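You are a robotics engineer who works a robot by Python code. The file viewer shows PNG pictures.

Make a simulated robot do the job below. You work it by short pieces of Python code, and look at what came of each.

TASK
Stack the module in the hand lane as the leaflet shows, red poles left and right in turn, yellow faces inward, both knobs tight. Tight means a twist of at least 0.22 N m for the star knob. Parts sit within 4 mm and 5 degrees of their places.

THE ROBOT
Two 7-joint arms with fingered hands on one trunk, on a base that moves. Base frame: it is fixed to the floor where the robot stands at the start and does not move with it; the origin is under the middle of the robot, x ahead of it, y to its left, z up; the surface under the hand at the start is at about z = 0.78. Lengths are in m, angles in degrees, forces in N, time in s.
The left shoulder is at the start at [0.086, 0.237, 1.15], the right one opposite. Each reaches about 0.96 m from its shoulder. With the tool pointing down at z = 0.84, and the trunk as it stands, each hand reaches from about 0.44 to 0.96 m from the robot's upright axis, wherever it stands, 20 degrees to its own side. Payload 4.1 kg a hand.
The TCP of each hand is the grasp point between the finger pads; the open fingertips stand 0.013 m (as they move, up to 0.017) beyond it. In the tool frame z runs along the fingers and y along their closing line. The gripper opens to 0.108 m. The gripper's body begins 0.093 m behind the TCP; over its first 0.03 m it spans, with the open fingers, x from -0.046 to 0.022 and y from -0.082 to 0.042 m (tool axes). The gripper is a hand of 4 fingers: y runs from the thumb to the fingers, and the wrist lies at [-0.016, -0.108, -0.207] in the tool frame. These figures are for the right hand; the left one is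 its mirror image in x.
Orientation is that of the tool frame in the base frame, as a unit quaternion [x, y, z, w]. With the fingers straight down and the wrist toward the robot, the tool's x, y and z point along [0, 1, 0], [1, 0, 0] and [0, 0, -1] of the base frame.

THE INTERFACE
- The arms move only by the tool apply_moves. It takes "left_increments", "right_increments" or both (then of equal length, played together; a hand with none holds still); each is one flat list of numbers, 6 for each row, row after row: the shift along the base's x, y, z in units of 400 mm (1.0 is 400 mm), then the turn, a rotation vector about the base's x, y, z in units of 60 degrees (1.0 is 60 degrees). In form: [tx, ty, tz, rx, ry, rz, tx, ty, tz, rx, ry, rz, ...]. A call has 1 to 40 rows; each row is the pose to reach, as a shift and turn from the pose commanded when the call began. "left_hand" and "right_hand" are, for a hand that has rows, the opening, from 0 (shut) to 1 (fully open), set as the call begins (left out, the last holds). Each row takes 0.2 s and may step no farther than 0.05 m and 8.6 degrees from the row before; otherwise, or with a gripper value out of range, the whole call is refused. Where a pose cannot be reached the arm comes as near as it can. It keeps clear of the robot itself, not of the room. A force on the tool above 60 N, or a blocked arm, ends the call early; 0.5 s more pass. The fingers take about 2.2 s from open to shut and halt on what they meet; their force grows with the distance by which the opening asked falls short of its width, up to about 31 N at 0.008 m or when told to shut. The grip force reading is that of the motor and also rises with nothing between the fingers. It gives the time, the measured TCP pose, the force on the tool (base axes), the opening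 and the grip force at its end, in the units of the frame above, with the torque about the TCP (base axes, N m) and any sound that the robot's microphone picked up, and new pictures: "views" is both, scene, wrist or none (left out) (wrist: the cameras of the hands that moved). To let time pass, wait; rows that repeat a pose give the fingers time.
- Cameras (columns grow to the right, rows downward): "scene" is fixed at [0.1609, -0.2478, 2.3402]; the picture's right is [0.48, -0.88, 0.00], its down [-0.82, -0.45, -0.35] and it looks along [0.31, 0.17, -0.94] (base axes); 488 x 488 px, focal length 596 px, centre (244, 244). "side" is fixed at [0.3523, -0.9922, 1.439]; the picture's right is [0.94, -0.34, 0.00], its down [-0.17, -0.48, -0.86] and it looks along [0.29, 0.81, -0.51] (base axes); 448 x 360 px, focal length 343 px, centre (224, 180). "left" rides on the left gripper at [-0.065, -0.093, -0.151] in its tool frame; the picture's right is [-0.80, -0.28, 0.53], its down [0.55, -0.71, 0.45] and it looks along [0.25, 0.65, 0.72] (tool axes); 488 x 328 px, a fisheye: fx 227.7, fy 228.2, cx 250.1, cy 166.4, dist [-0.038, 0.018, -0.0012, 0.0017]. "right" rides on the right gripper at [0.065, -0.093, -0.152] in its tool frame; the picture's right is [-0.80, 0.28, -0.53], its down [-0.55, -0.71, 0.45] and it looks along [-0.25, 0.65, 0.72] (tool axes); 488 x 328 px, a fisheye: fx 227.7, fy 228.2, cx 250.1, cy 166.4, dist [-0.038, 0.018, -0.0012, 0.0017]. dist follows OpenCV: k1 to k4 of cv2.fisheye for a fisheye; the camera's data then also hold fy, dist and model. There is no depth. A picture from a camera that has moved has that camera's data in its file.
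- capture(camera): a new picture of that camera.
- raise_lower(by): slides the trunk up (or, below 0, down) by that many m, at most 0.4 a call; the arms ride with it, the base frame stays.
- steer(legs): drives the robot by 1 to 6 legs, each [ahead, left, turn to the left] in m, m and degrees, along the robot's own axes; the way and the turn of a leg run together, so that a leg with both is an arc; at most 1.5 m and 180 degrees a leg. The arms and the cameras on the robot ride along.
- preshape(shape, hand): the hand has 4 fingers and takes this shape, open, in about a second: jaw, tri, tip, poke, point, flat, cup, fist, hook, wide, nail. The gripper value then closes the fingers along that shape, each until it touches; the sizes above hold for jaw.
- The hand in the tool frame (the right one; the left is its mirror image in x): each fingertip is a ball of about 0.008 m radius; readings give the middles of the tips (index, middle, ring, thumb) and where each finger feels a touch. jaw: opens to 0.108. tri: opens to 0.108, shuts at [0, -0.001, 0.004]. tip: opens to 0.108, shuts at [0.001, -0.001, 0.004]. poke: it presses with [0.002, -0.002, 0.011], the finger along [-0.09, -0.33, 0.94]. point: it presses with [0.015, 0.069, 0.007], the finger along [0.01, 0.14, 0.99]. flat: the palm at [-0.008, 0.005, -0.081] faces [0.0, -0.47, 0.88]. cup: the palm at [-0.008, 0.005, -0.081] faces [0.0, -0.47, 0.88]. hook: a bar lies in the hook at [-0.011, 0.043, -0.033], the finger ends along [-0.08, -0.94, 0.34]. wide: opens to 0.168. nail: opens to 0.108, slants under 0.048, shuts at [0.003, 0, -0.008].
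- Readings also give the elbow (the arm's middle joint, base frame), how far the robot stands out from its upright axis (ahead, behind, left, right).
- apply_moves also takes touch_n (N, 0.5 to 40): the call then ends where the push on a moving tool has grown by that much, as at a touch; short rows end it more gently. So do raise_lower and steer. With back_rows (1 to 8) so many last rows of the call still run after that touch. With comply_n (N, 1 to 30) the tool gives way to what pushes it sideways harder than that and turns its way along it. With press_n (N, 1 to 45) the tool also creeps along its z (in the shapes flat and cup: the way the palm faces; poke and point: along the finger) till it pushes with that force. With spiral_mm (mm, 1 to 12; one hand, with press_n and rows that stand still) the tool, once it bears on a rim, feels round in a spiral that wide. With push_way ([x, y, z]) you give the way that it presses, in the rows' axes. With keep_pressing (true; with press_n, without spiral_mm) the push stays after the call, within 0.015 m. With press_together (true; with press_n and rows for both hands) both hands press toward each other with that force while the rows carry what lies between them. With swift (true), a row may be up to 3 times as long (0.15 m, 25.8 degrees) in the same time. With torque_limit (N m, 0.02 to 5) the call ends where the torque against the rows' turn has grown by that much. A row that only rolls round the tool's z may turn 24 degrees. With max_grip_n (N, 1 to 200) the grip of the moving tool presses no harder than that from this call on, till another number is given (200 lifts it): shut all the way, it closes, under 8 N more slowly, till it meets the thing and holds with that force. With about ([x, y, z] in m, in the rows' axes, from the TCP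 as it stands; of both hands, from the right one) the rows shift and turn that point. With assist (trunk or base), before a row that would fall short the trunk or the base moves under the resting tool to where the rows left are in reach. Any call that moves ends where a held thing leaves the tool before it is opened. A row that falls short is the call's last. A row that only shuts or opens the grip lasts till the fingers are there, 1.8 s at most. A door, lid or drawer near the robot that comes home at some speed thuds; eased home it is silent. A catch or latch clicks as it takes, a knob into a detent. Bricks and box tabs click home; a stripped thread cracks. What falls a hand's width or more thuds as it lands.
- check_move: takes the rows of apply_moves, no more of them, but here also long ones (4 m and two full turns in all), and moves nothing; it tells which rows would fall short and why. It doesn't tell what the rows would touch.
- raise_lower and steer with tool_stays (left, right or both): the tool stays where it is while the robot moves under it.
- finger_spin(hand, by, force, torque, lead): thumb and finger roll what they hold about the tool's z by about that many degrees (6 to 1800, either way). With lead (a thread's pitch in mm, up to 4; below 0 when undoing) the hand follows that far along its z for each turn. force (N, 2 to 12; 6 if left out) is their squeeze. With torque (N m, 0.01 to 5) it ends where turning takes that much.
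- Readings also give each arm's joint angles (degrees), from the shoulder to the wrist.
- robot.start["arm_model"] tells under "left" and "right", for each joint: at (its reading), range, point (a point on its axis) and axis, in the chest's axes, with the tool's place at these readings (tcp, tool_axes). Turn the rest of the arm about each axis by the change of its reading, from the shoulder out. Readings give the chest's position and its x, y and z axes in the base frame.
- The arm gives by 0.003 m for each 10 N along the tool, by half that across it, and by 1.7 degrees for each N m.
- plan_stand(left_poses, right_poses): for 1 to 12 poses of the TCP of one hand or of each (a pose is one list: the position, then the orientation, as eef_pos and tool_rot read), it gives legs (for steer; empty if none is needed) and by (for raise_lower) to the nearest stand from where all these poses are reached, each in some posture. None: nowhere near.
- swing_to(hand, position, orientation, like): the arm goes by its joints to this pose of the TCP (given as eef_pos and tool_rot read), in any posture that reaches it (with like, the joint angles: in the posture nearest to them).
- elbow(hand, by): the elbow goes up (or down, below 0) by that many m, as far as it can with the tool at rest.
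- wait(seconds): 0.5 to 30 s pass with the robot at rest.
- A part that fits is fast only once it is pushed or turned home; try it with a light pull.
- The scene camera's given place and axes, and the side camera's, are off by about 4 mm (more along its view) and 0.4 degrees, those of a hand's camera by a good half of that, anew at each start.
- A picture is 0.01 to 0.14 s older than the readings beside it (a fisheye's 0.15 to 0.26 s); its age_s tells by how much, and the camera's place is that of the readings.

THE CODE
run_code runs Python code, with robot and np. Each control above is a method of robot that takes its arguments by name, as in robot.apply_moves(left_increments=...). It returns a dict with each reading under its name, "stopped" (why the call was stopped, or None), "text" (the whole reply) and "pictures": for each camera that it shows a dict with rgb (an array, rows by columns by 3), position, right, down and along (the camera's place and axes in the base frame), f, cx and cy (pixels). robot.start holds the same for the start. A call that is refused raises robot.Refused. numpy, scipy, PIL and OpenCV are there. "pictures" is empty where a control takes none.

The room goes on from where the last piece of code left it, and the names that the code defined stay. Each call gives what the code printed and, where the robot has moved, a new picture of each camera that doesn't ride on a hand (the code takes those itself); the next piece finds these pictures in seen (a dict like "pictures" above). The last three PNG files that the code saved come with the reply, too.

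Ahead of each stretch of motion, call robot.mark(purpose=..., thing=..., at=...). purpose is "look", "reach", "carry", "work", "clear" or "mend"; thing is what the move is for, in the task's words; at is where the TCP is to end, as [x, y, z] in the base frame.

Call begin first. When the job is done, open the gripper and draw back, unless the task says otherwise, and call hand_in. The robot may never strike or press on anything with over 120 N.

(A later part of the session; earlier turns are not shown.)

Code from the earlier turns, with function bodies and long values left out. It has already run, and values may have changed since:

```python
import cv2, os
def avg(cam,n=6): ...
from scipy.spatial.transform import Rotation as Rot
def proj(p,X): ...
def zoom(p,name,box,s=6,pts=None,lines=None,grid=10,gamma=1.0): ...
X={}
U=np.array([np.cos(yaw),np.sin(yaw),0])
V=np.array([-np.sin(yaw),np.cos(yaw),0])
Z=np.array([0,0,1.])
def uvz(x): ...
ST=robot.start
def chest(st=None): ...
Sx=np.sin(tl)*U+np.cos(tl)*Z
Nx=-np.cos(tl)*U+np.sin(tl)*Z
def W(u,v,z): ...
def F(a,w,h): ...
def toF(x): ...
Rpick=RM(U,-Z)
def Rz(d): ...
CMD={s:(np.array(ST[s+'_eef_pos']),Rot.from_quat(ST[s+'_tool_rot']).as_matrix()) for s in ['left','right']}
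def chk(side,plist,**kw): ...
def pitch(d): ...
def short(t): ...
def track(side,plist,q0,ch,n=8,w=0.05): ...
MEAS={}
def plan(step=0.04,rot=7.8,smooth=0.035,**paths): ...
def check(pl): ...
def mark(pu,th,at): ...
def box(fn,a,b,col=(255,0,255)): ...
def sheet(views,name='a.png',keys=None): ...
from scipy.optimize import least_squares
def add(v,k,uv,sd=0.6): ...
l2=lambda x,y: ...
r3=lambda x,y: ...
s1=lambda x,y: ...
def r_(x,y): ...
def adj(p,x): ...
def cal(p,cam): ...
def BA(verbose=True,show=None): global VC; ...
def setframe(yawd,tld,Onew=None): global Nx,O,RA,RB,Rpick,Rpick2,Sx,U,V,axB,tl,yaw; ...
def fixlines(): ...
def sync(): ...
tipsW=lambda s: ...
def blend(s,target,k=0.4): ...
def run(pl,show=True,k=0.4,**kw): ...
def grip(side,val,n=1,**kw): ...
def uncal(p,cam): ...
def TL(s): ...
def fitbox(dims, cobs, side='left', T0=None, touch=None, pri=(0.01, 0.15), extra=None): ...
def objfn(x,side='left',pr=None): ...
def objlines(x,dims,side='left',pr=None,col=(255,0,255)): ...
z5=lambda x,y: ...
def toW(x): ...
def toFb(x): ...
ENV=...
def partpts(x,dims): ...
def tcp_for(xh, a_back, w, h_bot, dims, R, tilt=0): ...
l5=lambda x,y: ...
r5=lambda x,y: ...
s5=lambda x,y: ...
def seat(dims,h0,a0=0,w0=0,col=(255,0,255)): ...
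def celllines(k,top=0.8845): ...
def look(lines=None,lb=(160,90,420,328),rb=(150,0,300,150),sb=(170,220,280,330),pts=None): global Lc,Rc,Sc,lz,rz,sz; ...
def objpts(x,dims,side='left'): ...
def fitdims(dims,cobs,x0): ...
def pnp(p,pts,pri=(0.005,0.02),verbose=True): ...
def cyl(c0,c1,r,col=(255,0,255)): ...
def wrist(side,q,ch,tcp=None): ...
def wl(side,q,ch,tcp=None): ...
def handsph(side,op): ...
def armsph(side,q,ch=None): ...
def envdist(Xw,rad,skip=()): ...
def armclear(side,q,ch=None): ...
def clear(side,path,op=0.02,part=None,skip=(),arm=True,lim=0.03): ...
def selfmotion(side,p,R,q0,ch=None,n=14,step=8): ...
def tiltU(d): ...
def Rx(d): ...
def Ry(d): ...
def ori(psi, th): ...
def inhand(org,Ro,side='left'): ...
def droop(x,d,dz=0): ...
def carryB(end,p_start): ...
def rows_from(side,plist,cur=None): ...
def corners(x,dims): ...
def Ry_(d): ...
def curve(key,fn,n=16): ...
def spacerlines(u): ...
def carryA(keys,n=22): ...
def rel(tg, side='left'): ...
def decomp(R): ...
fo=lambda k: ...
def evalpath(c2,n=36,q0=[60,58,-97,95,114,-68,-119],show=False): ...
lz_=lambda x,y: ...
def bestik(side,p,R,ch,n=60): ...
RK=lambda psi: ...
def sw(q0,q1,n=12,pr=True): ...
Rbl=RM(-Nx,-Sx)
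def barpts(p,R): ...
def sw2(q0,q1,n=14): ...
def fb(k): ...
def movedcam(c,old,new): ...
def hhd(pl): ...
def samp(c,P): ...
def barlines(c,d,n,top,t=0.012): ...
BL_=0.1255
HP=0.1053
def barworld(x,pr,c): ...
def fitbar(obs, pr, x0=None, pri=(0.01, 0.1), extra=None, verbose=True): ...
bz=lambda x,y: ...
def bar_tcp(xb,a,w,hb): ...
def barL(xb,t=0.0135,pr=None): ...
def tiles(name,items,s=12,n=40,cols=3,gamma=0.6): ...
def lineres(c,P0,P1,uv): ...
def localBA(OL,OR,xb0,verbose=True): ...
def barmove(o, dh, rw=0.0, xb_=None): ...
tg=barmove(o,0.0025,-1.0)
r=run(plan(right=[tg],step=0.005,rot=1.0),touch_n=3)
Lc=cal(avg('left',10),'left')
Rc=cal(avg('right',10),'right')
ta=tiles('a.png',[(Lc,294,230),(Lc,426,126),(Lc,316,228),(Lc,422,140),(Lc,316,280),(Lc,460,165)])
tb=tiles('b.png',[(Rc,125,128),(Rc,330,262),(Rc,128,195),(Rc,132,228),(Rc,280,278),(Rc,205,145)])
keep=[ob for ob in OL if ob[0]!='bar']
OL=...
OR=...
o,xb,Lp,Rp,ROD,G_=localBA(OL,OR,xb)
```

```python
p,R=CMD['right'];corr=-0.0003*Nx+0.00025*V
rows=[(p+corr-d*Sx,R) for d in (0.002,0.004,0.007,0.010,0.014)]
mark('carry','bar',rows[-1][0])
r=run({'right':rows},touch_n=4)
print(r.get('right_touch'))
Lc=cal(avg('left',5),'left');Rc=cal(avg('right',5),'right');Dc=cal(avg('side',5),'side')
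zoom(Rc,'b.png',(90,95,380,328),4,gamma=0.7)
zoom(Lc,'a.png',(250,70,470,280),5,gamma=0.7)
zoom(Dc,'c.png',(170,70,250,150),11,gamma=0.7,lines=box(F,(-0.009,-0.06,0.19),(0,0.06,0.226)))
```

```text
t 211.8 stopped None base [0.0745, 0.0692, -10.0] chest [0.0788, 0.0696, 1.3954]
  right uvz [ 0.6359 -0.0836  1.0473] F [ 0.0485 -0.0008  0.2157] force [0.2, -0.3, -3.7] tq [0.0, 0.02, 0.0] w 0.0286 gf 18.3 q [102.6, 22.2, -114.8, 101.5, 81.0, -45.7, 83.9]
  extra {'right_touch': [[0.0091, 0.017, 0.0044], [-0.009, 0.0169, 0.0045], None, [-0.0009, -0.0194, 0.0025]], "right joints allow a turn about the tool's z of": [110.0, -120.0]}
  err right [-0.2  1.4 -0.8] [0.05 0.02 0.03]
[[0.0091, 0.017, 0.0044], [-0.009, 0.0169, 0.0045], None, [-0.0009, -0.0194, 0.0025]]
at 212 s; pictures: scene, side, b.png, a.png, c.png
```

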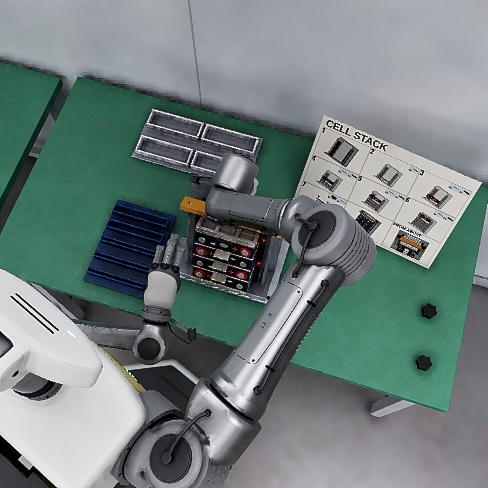

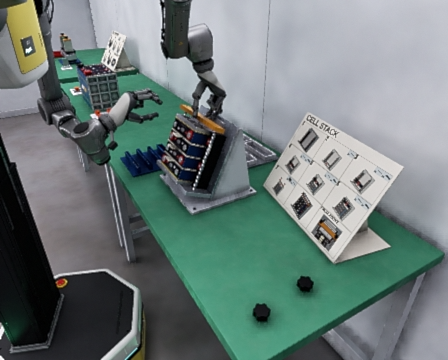

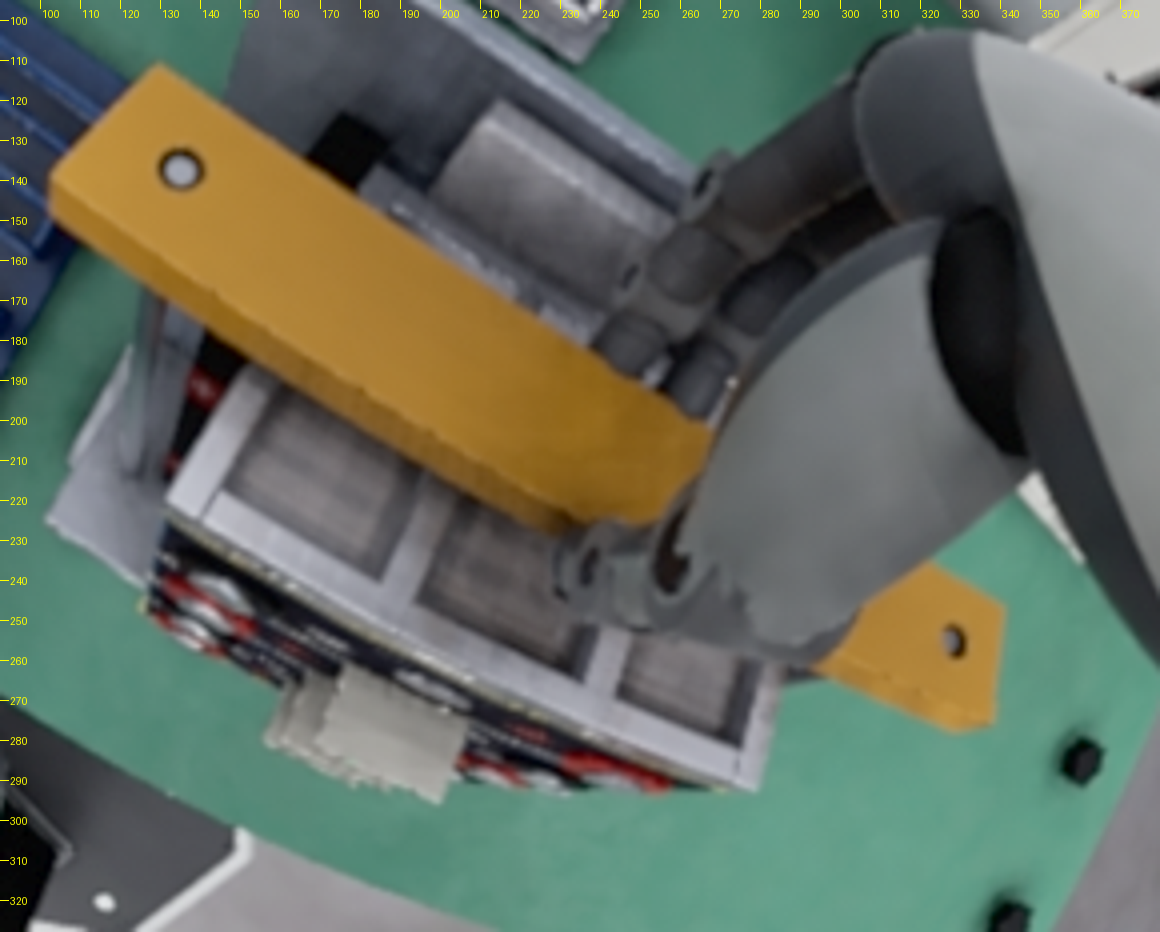

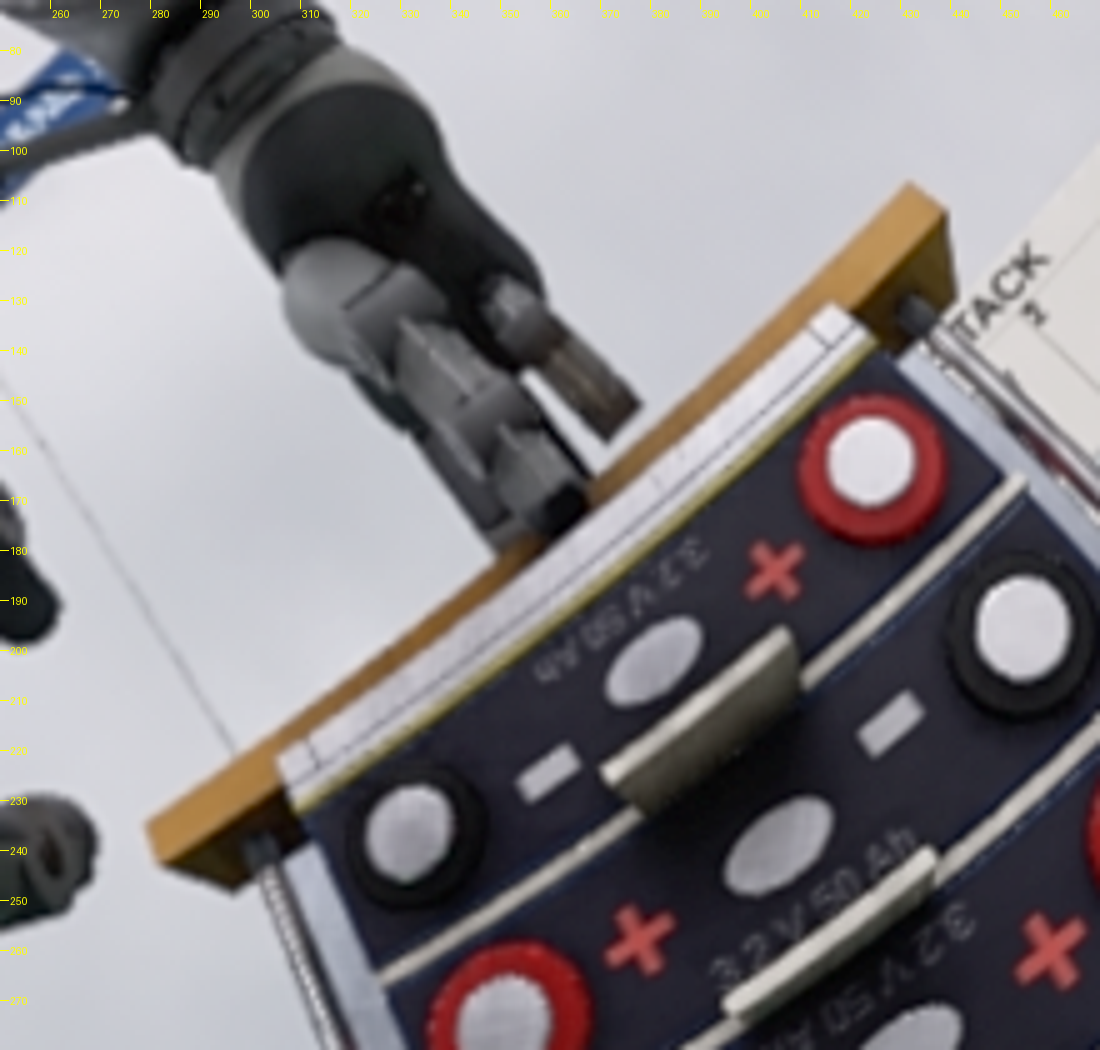

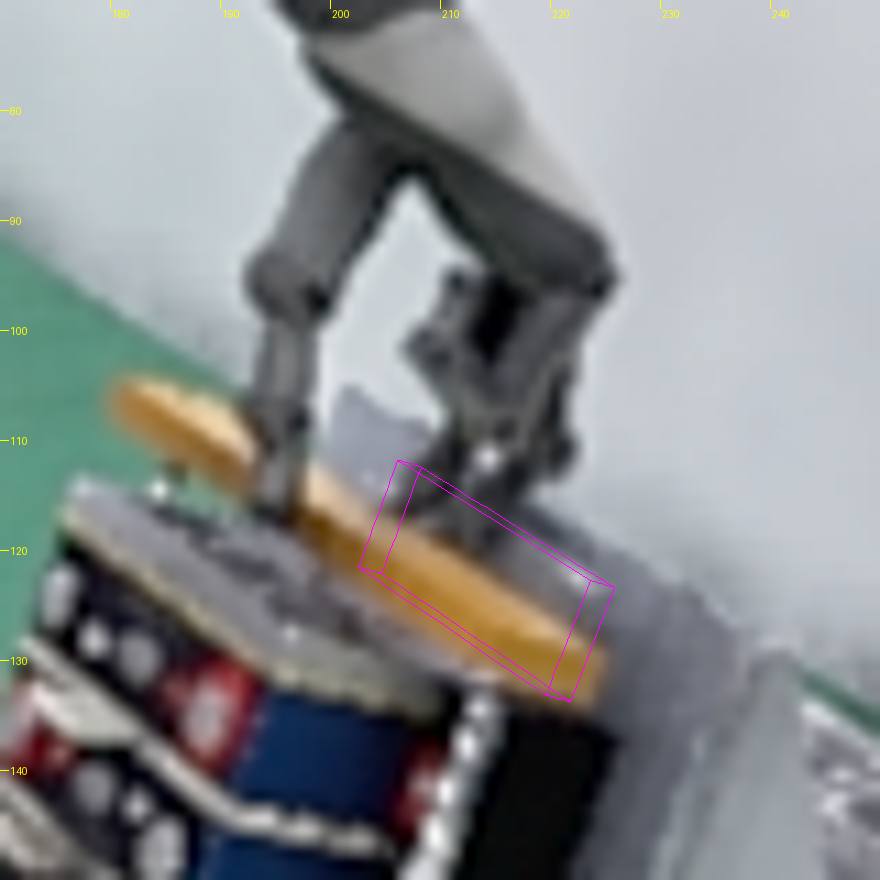

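```python
p,R=CMD['right']
rows=[(p-d*Sx,R) for d in (0.004,0.008,0.011,0.014)]
mark('carry','bar',p-0.011*Sx)
r=run({'right':rows},touch_n=4)
print(r.get('right_touch'))
Lc=cal(avg('left',5),'left');Rc=cal(avg('right',5),'right');Dc=cal(avg('side',5),'side')
zoom(Rc,'b.png',(90,95,380,328),4,gamma=0.7)
zoom(Lc,'a.png',(250,70,470,280),5,gamma=0.7,lines=box(F,(0.031,-0.125,0.192),(0.067,0.125,0.2055)))
zoom(Dc,'c.png',(170,70,250,150),11,gamma=0.7)
```

```text
t 212.9 stopped stopped in row 3 (right hand): the force on the tool changed by as much as was asked; the commanded pose now lies on the row's line, as far along as the tool got base [0.0745, 0.0692, -10.0] chest [0.0785, 0.0698, 1.3953]
  right uvz [ 0.6345 -0.0846  1.0457] F [ 0.049  -0.0017  0.2137] force [-1.1, 0.5, -3.5] tq [0.02, -0.09, 0.02] w 0.0285 gf 18.4 q [102.2, 22.3, -115.0, 101.9, 79.9, -45.6, 84.6]
  extra {'right_touch': [[0.0088, 0.0174, 0.0044], [-0.0092, 0.0171, 0.0042], None, [-0.0009, -0.0193, 0.0031]], "right joints allow a turn about the tool's z of": [110.0, -120.0], 'stopped in row 3 (right hand)': "the force on the tool changed by as much as was asked; the commanded pose now lies on the row's line, as far along as the tool got"}
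  err right [ 4.5  0.7 10.6] [-0.01 -0.25  0.11]
[[0.0088, 0.0174, 0.0044], [-0.0092, 0.0171, 0.0042], None, [-0.0009, -0.0193, 0.0031]]
at 213 s; pictures: scene, side, b.png, a.png, c.png
```

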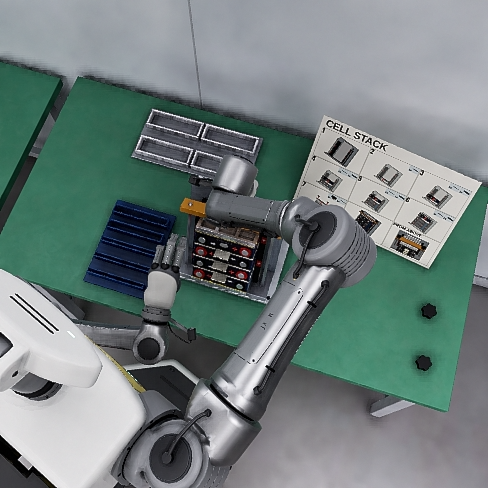

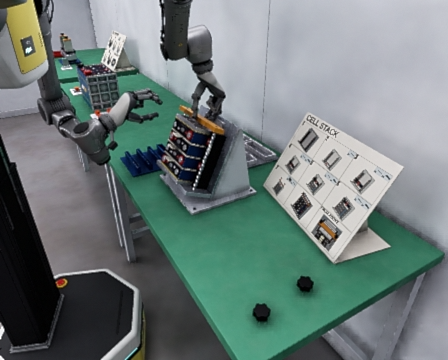

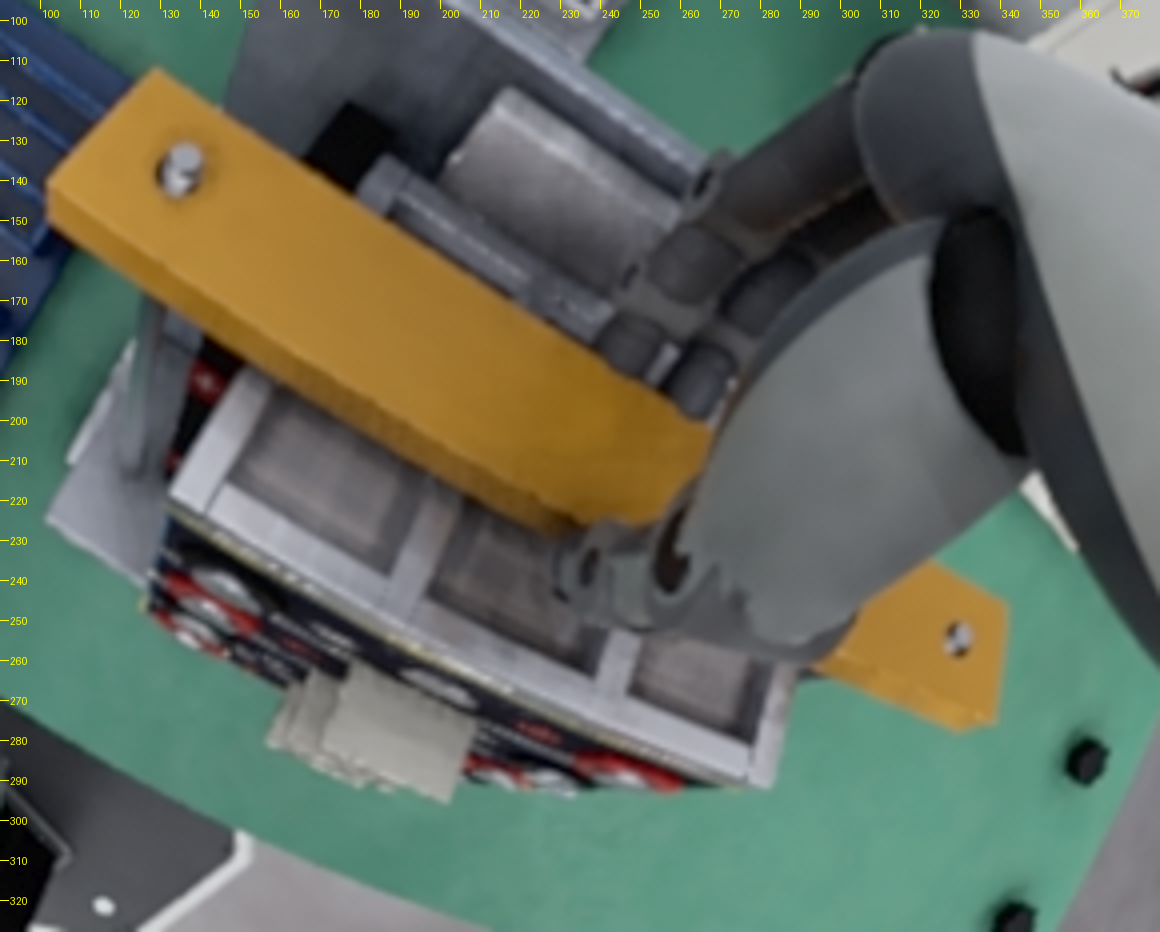

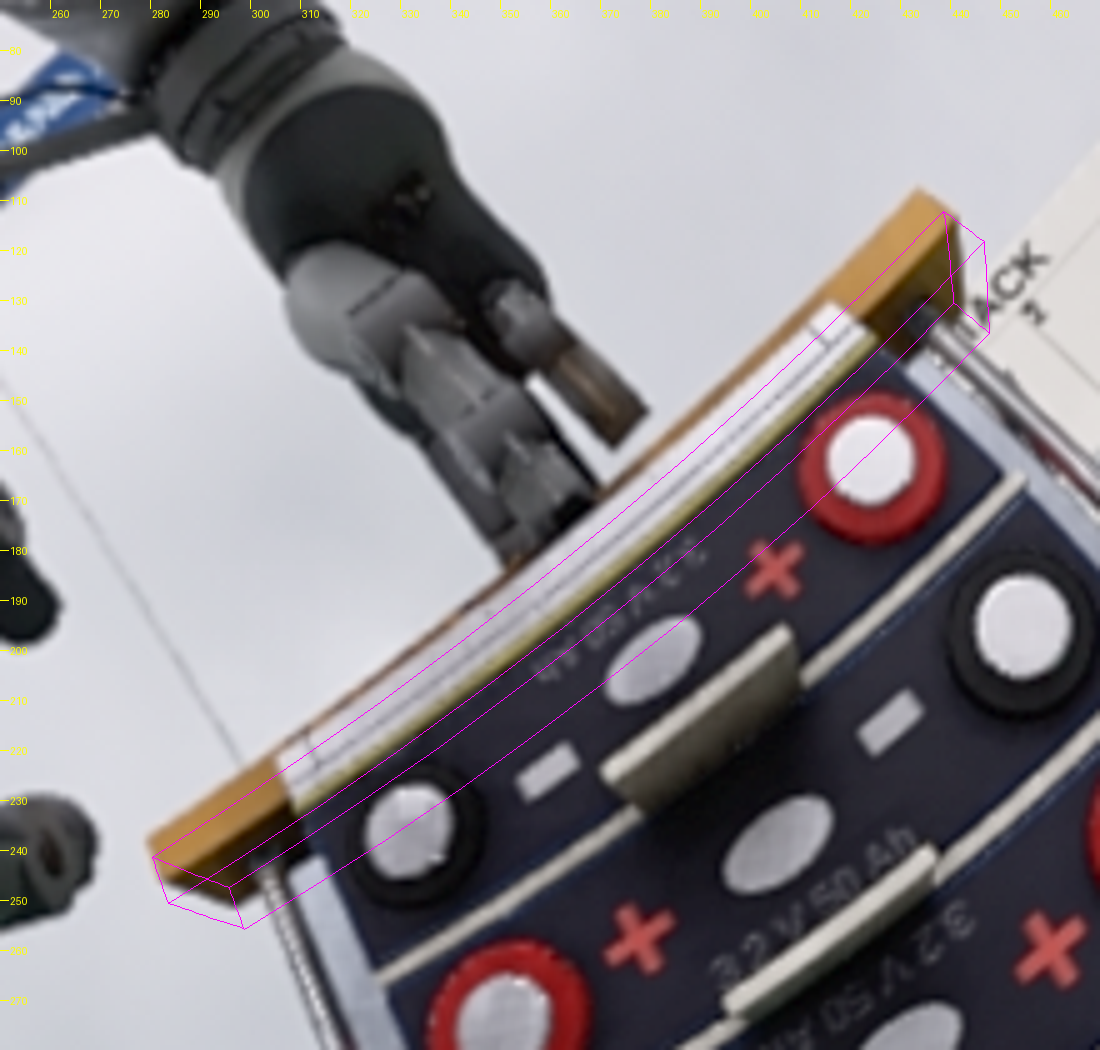

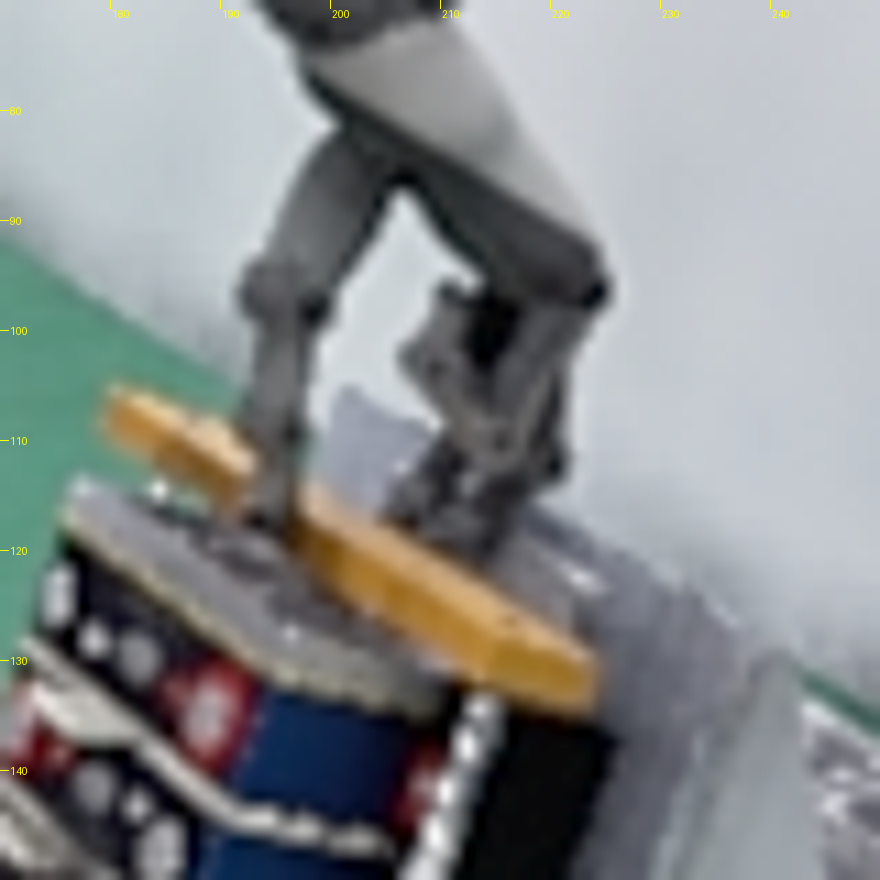

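```python
p,R=CMD['right']
rows=[(p+0.001*Sx+0.0005*Nx,R),(p+0.003*Sx+0.0015*Nx,R),(p+0.005*Sx+0.002*Nx,R),(p+0.005*Sx+0.002*Nx,R)]
mark('clear','bar',rows[-1][0])
r=run({'right':rows},right_hand=0.42)
print(r.get('right_touch'),[k for k in r if 'sound' in k or 'heard' in k],r['text'][:300])
Lc=cal(avg('left',5),'left');Rc=cal(avg('right',5),'right');Dc=cal(avg('side',5),'side')
zoom(Rc,'b.png',(90,95,380,328),4,gamma=0.7)
zoom(Lc,'a.png',(250,70,470,280),5,gamma=0.7,lines=box(F,(0.031,-0.125,0.192),(0.067,0.125,0.2055)))
zoom(Dc,'c.png',(170,70,250,150),11,gamma=0.7)
```

```text
t 214.2 stopped None base [0.0744, 0.0691, -10.0] chest [0.0775, 0.0702, 1.3965]
  right uvz [ 0.6343 -0.084   1.0511] F [ 0.0515 -0.0011  0.2185] force [-2.9, 0.2, 1.8] tq [0.02, -0.07, -0.02] w 0.0427 gf 0.1 q [102.6, 22.4, -114.5, 101.7, 81.1, -46.0, 83.7]
  extra {'right_touch': [None, [-0.0088, 0.0501, -0.0061], None, None], "right joints allow a turn about the tool's z of": [110.0, -120.0]}
  err right [-0.7  0.5  0. ] [-0.09  0.07  0.02]
[None, [-0.0088, 0.0501, -0.0061], None, None] [] time_s: 214.2
left_eef_pos: [0.5057, 0.1063, 1.0672]
left_tool_rot: [0.482, 0.636, 0.501, 0.335]
left_ft_force: [-0.9, 0.3, -0.4]
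left_ft_torque: [0.03, 0.0, 0.01]
left_gripper_width: 0.0275
left_grip_force: 0.2
left_shape: tri
left_fingertips: [[-0.0088, 0.0207, 0.0038], [0.0095, 0.0206, 0.0035], [
at 214 s; pictures: scene, side, b.png, a.png, c.png
```

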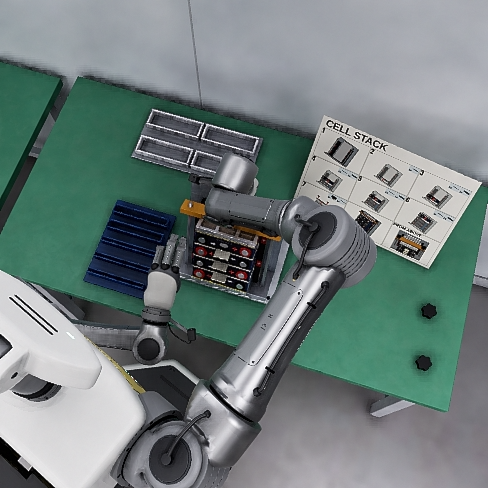

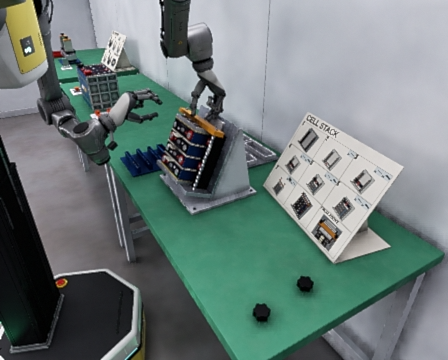

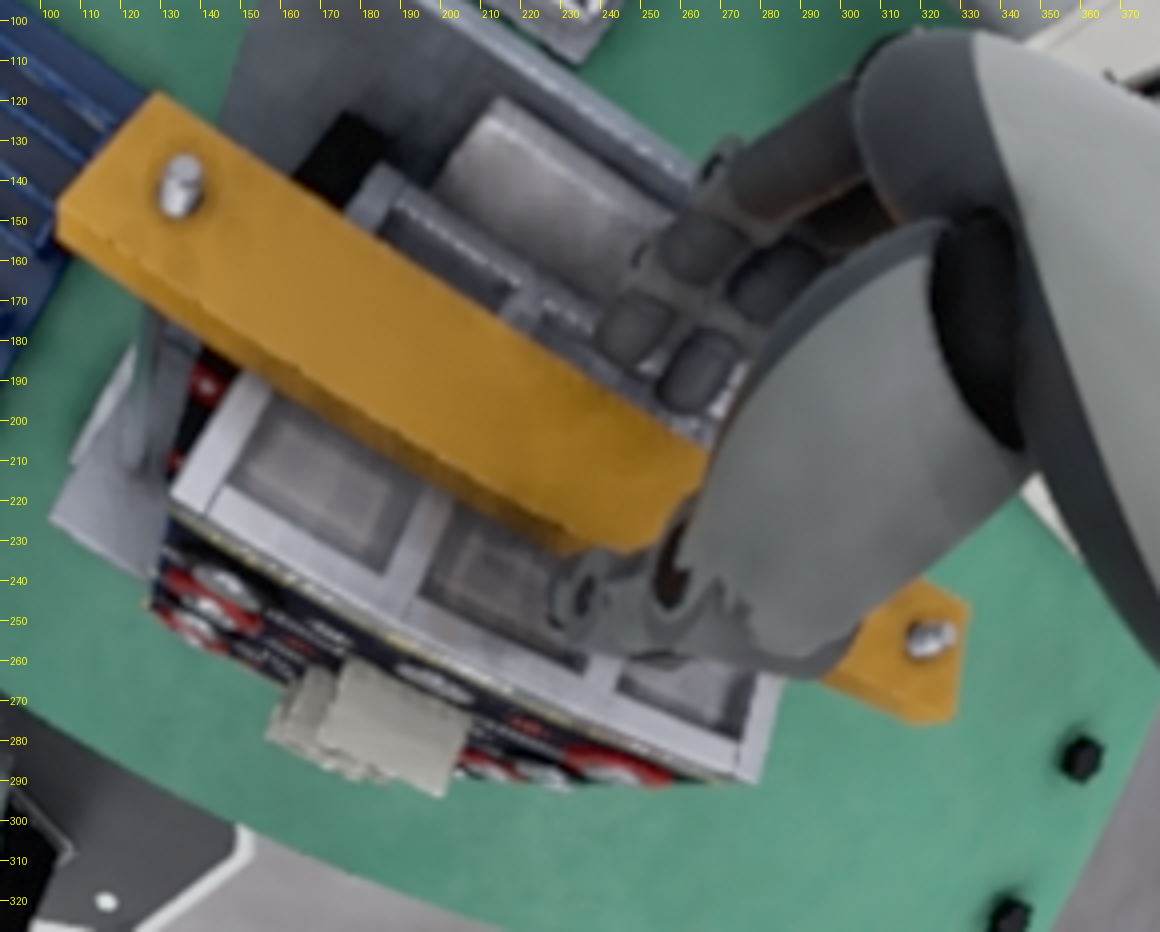

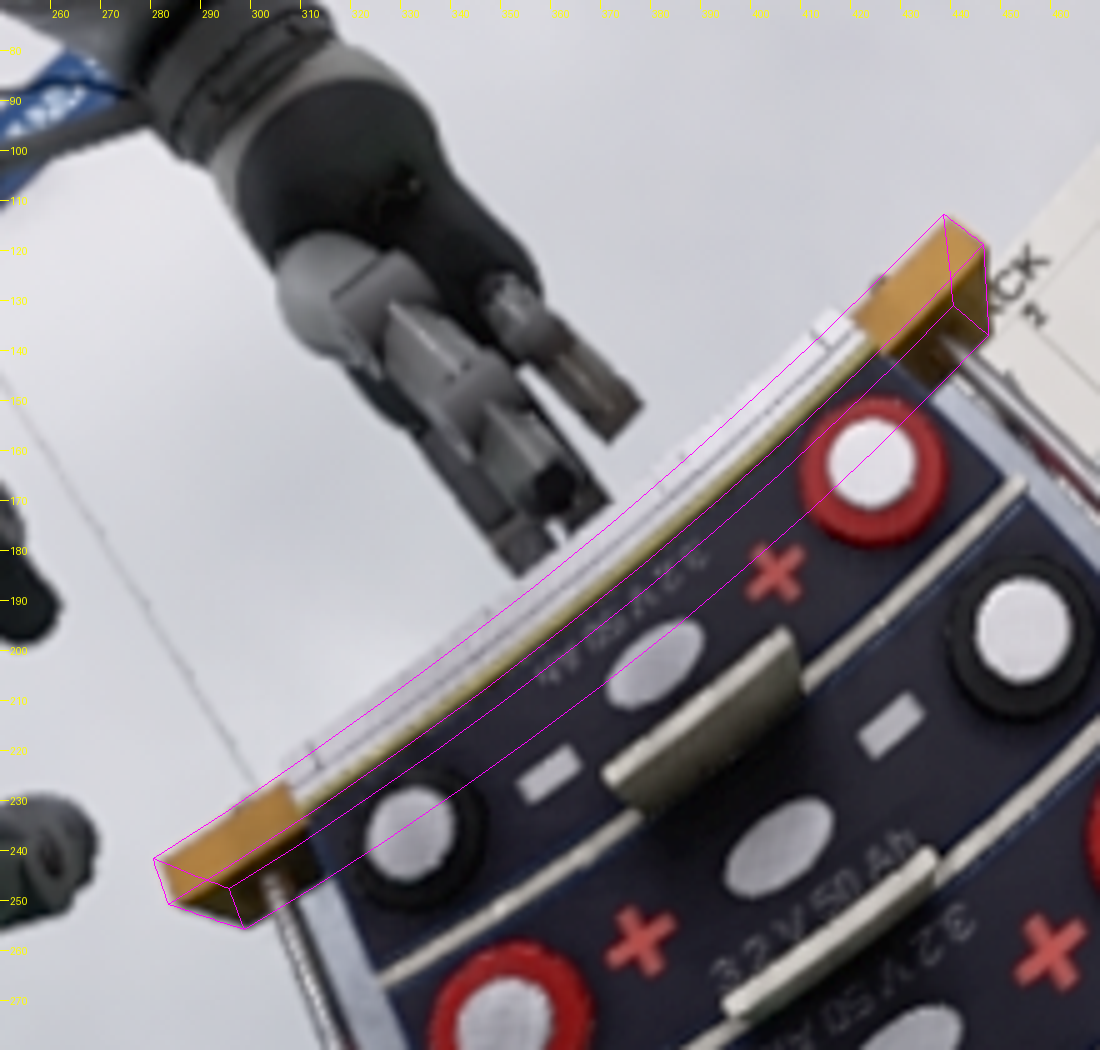

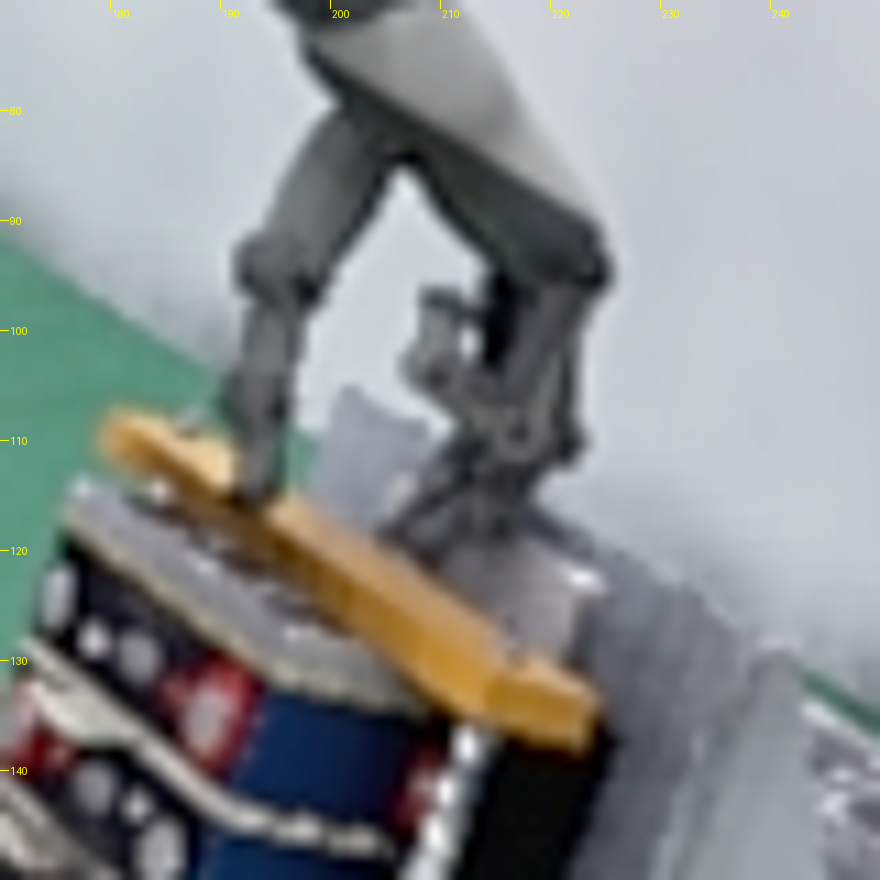

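```python
ENV['barS']=('F',(0.031,-0.126,0.192),(0.067,0.126,0.2055))
Sc=cal(avg('scene',8),'scene');Dc=cal(avg('side',8),'side');Rc=cal(avg('right',8),'right')
def starlines(c,th0,zt,t=0.012,ax=None,r0=0.0182,a=0.0022,col=(255,0,255)):
    th=np.radians(np.arange(0,361,7.5));rr=r0+a*np.cos(6*(th-np.radians(th0)))
    e1,e2,e3=ax if ax is not None else (U,V,Z)
    L=[]
    for d in (0,-t):
        P=[c+r_*(np.cos(t_)*e1+np.sin(t_)*e2)+d*e3 for r_,t_ in zip(rr,th)];L+=[(P[i],P[i+1],col if d==0 else (0,255,255)) for i in range(len(P)-1)]
    return L
def starmask(cam,c,th0,t,r0,a,box_,ax=(U,V,Z),ss=6):
    th=np.radians(np.arange(0,360,4.));rr=r0+a*np.cos(6*(th-np.radians(th0)));e1,e2,e3=ax
    im=np.zeros(((box_[3]-box_[1])*ss,(box_[2]-box_[0])*ss),np.uint8)
    for d in np.linspace(0,-t,10):
        q=(proj(cam,c+np.outer(rr*np.cos(th),e1)+np.outer(rr*np.sin(th),e2)+d*e3)-box_[:2])*ss-0.5
        cv2.fillPoly(im,[np.round(q*16).astype(np.int32)],255,cv2.LINE_AA,4)
    return cv2.GaussianBlur(cv2.resize(im,None,fx=1/ss,fy=1/ss,interpolation=cv2.INTER_AREA).astype(float)/255,(0,0),0.7)
from scipy.optimize import minimize
def fitstar(cams,c0,th0,fix=None):
    D=[]
    for cam in cams:
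        u,v=proj(cam,c0)[0];rad=int(np.linalg.norm(proj(cam,c0+0.03*np.array(cam['right']))[0]-[u,v]))+3
        b=np.array([int(u)-rad,int(v)-rad,int(u)+rad,int(v)+rad+2]);g=cam['rgb'][b[1]:b[3],b[0]:b[2]].astype(float)
        if g.shape[:2]!=(b[3]-b[1],b[2]-b[0]): continue
        s_=g[...,1]-0.8*g[...,0];s_=np.clip(1-s_/(0.85*np.percentile(s_,60)),0,1);D.append((cam,b,s_))
    def f(x): return sum(((starmask(cam,c0+x[:3]*0.001,x[3]*4,x[4]*0.001,x[5]*0.001,x[6]*0.001,b)-s_)**2).sum() for cam,b,s_ in D)
    best=min((minimize(f,[0,0,0,t_/4,12,18,2.2],method='Powell',options=dict(xtol=0.02,ftol=1e-3)) for t_ in th0),key=lambda s:s.fun)
    x=best.x;print(uvz(c0+x[:3]*0.001).round(4),'lobe dir',round(x[3]*4%60,1),'t,r0,a',x[4:].round(1),round(best.fun,1));return c0+x[:3]*0.001,x[3]*4%60
kN,thN=fitstar([Sc,Dc],X['knobN'],(0,20,40));kF,thF=fitstar([Sc,Dc,Rc],X['knobF'],(0,20,40))
it=[(c_,*proj(c_,k_)[0],dict(lines=starlines(k_,t_,0))) for k_,t_ in ((kN,thN),(kF,thF)) for c_ in (Sc,Dc,Rc)]
_=tiles('a.png',it,s=16,n=28)
```

```text
[ 0.4894 -0.645   0.8002] lobe dir 32.1 t,r0,a [15.3 17.4  1.5] 8.7
[ 0.6295 -0.6313  0.8014] lobe dir 20.7 t,r0,a [16.  17.2  1.5] 13.3
at 214 s; pictures: a.png
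```

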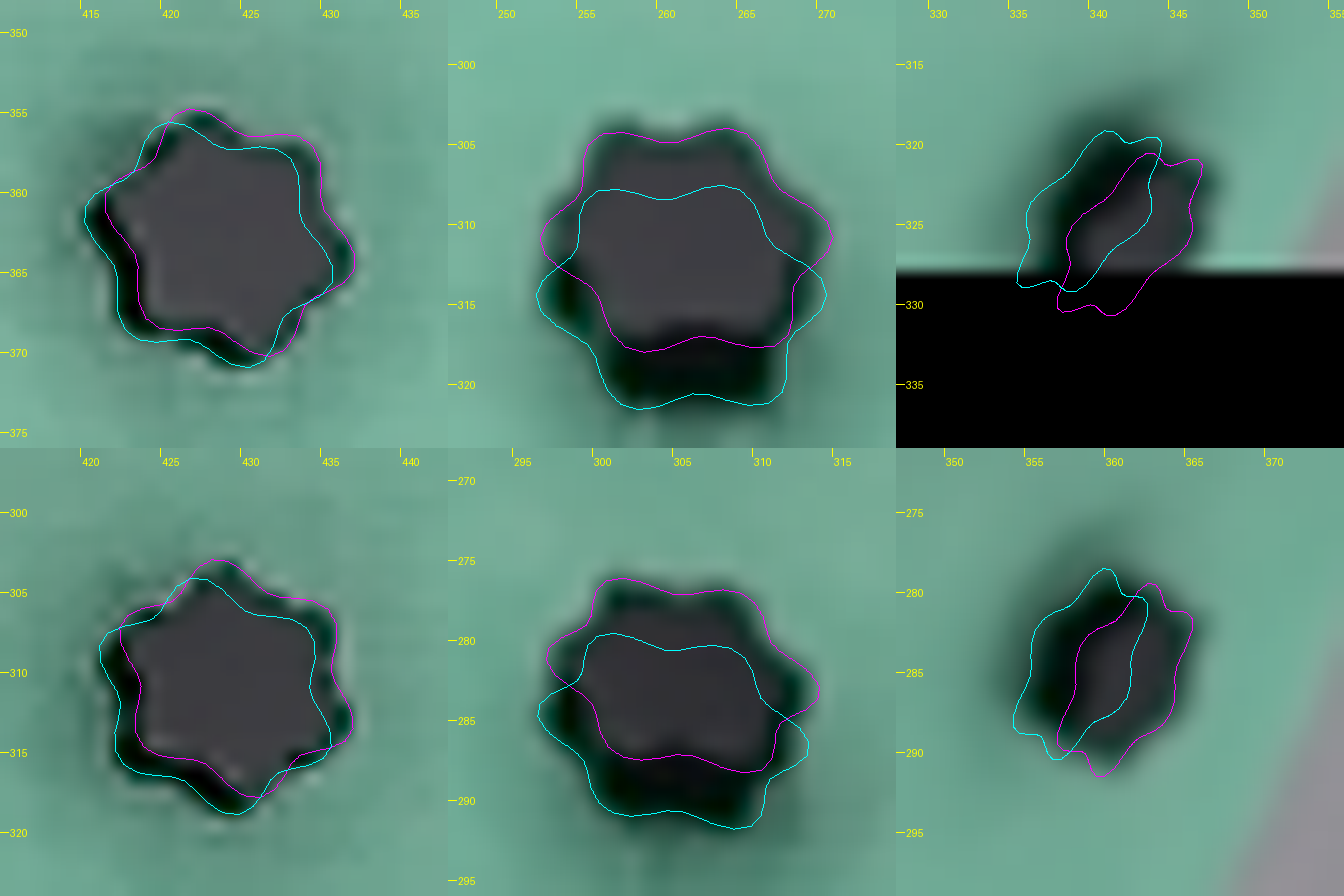

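```python
for k,v in ENV.items(): print(k,v if not callable(v[0]) else (v[0].__name__,)+tuple(v[1:]))
Sc=cal(avg('scene',4),'scene');Sd=cal(avg('side',4),'side')
zoom(Sc,'a.png',(0,0,488,488),2,gamma=0.8,grid=50)
zoom(Sd,'b.png',(0,0,448,360),2.5,gamma=0.8,grid=50)
print({k:v for k,v in ST.items() if k not in('pictures','text')})
print(kN,uvz(kN),uvz(kF),thN,thF)
print(Rpick)
```

```text
table ('W', (0.385, -0.75, 0.74), (1.05, 0.55, 0.781))
fbase ('W', (0.52, -0.225, 0.78), (0.77, 0.06, 0.793))
floor ('F', (-0.02, -0.125, -0.01), (0.0845, 0.125, 0))
back ('F', (-0.022, -0.125, 0), (-0.009, 0.125, 0.236))
white ('F', (-0.01, -0.06, 0), (0, 0.06, 0.226))
gL ('F', (-0.01, 0.079, 0), (0.0445, 0.091, 0.191))
gR ('F', (-0.01, -0.091, 0), (0.0445, -0.079, 0.191))
rodL ('F', (0.0445, 0.101, 0), (0.0525, 0.109, 0.216))
rodR ('F', (0.0445, -0.109, 0), (0.0525, -0.101, 0.216))
rack ('W', (0.43, 0.11, 0.78), (0.69, 0.29, 0.81))
tray ('W', (0.835, -0.06, 0.78), (1.0, 0.305, 0.81))
wall ('W', (1.06, -1, 0), (1.2, 1, 2))
stack ('F', (0, -0.074, 0), (0.101, 0.074, 0.192))
tab ('F', (0, -0.018, 0.052), (0.124, 0.018, 0.0555))
gusL0 ('W', (0.6, 0.02, 0.79), (0.76854, 0.034, 0.87))
gusL1 ('W', (0.6335999999999999, 0.02, 0.87), (0.75414, 0.034, 0.94))
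gusL2 ('W', (0.6629999999999999, 0.02, 0.94), (0.7415400000000001, 0.034, 0.99))
gusL3 ('W', (0.6839999999999999, 0.02, 0.99), (0.73254, 0.034, 1.034))
gusR0 ('W', (0.6, -0.199, 0.79), (0.76854, -0.185, 0.87))
gusR1 ('W', (0.6335999999999999, -0.199, 0.87), (0.75414, -0.185, 0.94))
gusR2 ('W', (0.6629999999999999, -0.199, 0.94), (0.7415400000000001, -0.185, 0.99))
gusR3 ('W', (0.6839999999999999, -0.199, 0.99), (0.73254, -0.185, 1.034))
tab2 ('F', (0, -0.018, 0.094), (0.124, 0.018, 0.098))
tab3 ('F', (0, -0.018, 0.136), (0.124, 0.018, 0.14))
leaf ('W', (0.74, -0.66, 0.78), (1.0, -0.17, 1.03))
barS ('F', (0.031, -0.126, 0.192), (0.067, 0.126, 0.2055))
{'stopped': None, 'time_s': 214.2, 'left_eef_pos': [0.5057, 0.1063, 1.0672], 'left_tool_rot': [0.482, 0.636, 0.501, 0.335], 'left_ft_force': [-0.9, 0.3, -0.4], 'left_ft_torque': [0.03, 0.0, 0.01], 'left_gripper_width': 0.0275, 'left_grip_force': 0.2, 'left_shape': 'tri', 'left_fingertips': [[-0.0088, 0.0207, 0.0038], [0.0095, 0.0206, 0.0035], [0.0275, -0.0081, -0.0598], [0.0016, -0.0223, 0.0028]], 'left_joint angles': [-5.9, 14.5, -58.0, 100.8, -108.9, -86.1, 93.0], 'left_elbow': [0.1681, 0.3682, 1.0186], 'right_eef_pos': [0.6387, 0.0375, 1.0511], 'right_tool_rot': [0.628, 0.748, -0.169, -0.132], 'right_ft_force': [-2.9, 0.2, 1.8], 'right_ft_torque': [0.02, -0.07, -0.02], 'right_gripper_width': 0.0427, 'right_grip_force': 0.1, 'right_shape': 'tri', 'right_fingertips': [[0.009, 0.03, 0.0054], [-0.0087, 0.0275, 0.004], [-0.027, -0.0068, -0.0627], [-0.0027, -0.0309, 0.0029]], 'right_touch': [None, [-0.0088, 0.0501, -0.0061], None, None], 'right_joint angles': [102.6, 22.4, -114.5, 101.7, 81.1, -46.0, 83.7], 'right_elbow': [0.4969, -0.2242, 1.4933], "right joints allow a turn about the tool's z of": [110.0, -120.0], 'trunk travel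 left (down, up)': [-0.903, 0.037], 'robot x, y, heading': [0.0744, 0.0691, -10.0], 'stands out': [0.646, 0.289, 0.381, 0.307], 'chest position': [0.0775, 0.0702, 1.3965], 'chest axes': [[0.9852, -0.1716, -0.0022], [0.1716, 0.9852, -0.0003], [0.0023, -0.0001, 1.0]]}
[ 0.6026 -0.5408  0.8002] [ 0.4894 -0.645   0.8002] [ 0.6295 -0.6313  0.8014] 32.061940708027656 20.73011205868357
[[-0.1891  0.982  -0.    ]
 [ 0.982   0.1891 -0.    ]
 [ 0.      0.     -1.    ]]
at 214 s; pictures: a.png, b.png
```

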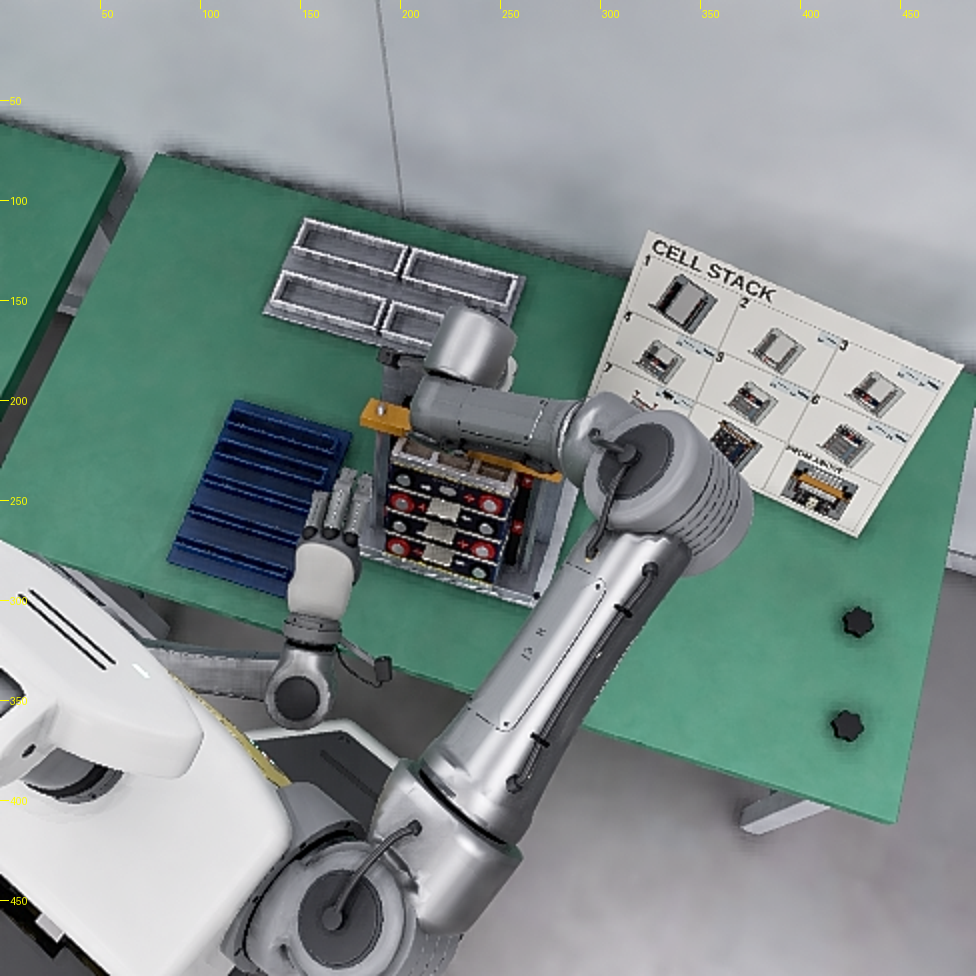

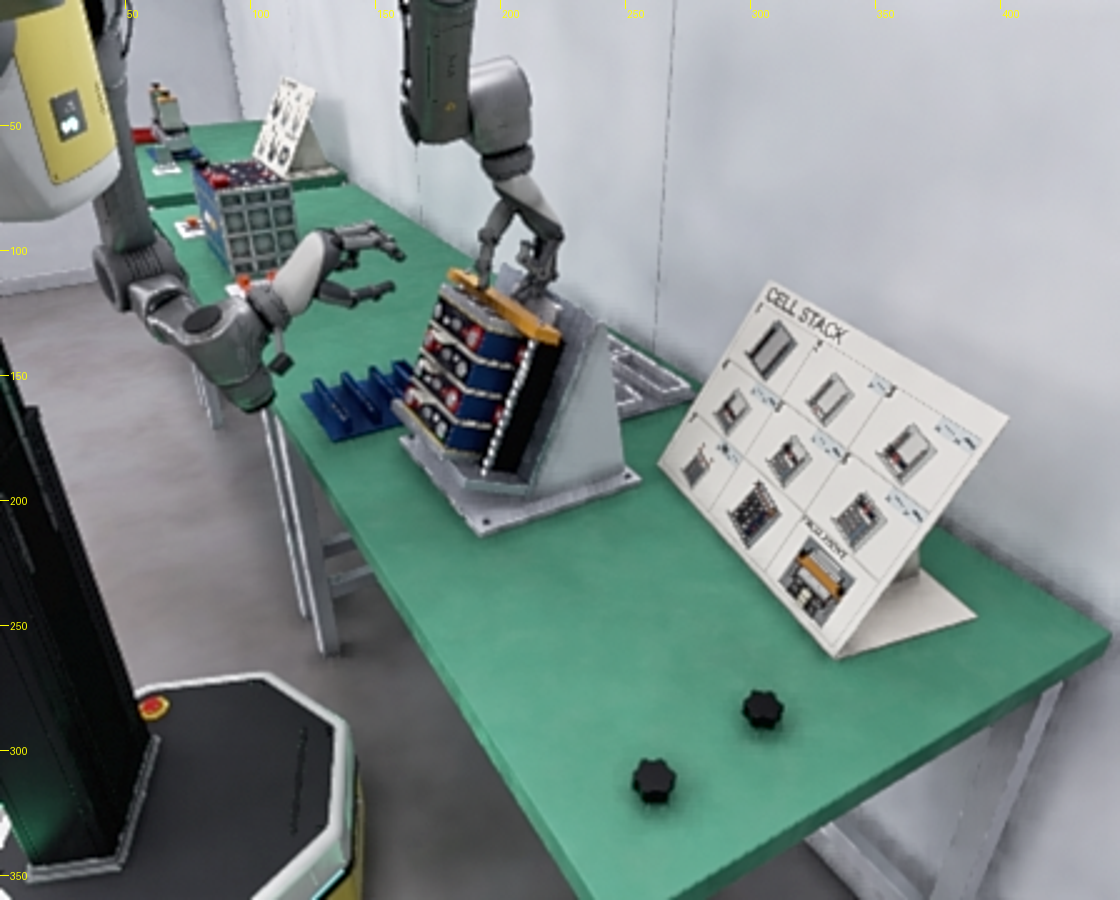

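```python
up=(F(0.06,-0.005,0.29),Rbl)
for nm,k,psis in (('N',kN,(2,-58)),('F',kF,(-9,-69))):
    for psi in psis:
        R=Rz(psi)@Rpick
        p=k.copy();p[2]=0.797
        path=[up,(W(0.6,-0.3,1.12),Rz(psi/2)@pitch(-12)@Rpick),(p+[0,0,0.1],R),(p,R)]
        print(nm,psi,short(chk('right',path)))
        print('   ',track('right',path,ST['right_joint angles'],chest())[-1])
```

```text
N 2 every row is in reach
    (array([  44.,   57., -105.,   55.,   35.,   15.,   56.]), 40, np.float64(0.0), array([ 0.18, -0.53,  1.25]))
N -58 every row is in reach
    (array([  48.,   57., -107.,   70.,   17.,  -35.,  128.]), 34, np.float64(0.0), array([ 0.2 , -0.53,  1.26]))
F -9 right hand would fall short: row 4 (row 4: joint 3 at its end (1 is at the shoulder); short by 0.009 m and 0.0 degrees; the last pose is in reach with the trunk moved by -0.15 m; with assist the robot looks for a place from which the rows are in reach)
    (array([  51.,   26., -147.,    9.,   72.,   30.,   98.]), 0, np.float64(0.207), array([ 0.3 , -0.41,  1.17]))
F -69 every row is in reach
    (array([  55.,   31., -111.,   34.,   55.,  -35.,  108.]), 32, np.float64(0.0), array([ 0.32, -0.42,  1.21]))
at 214 s; pictures: scene, side
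```

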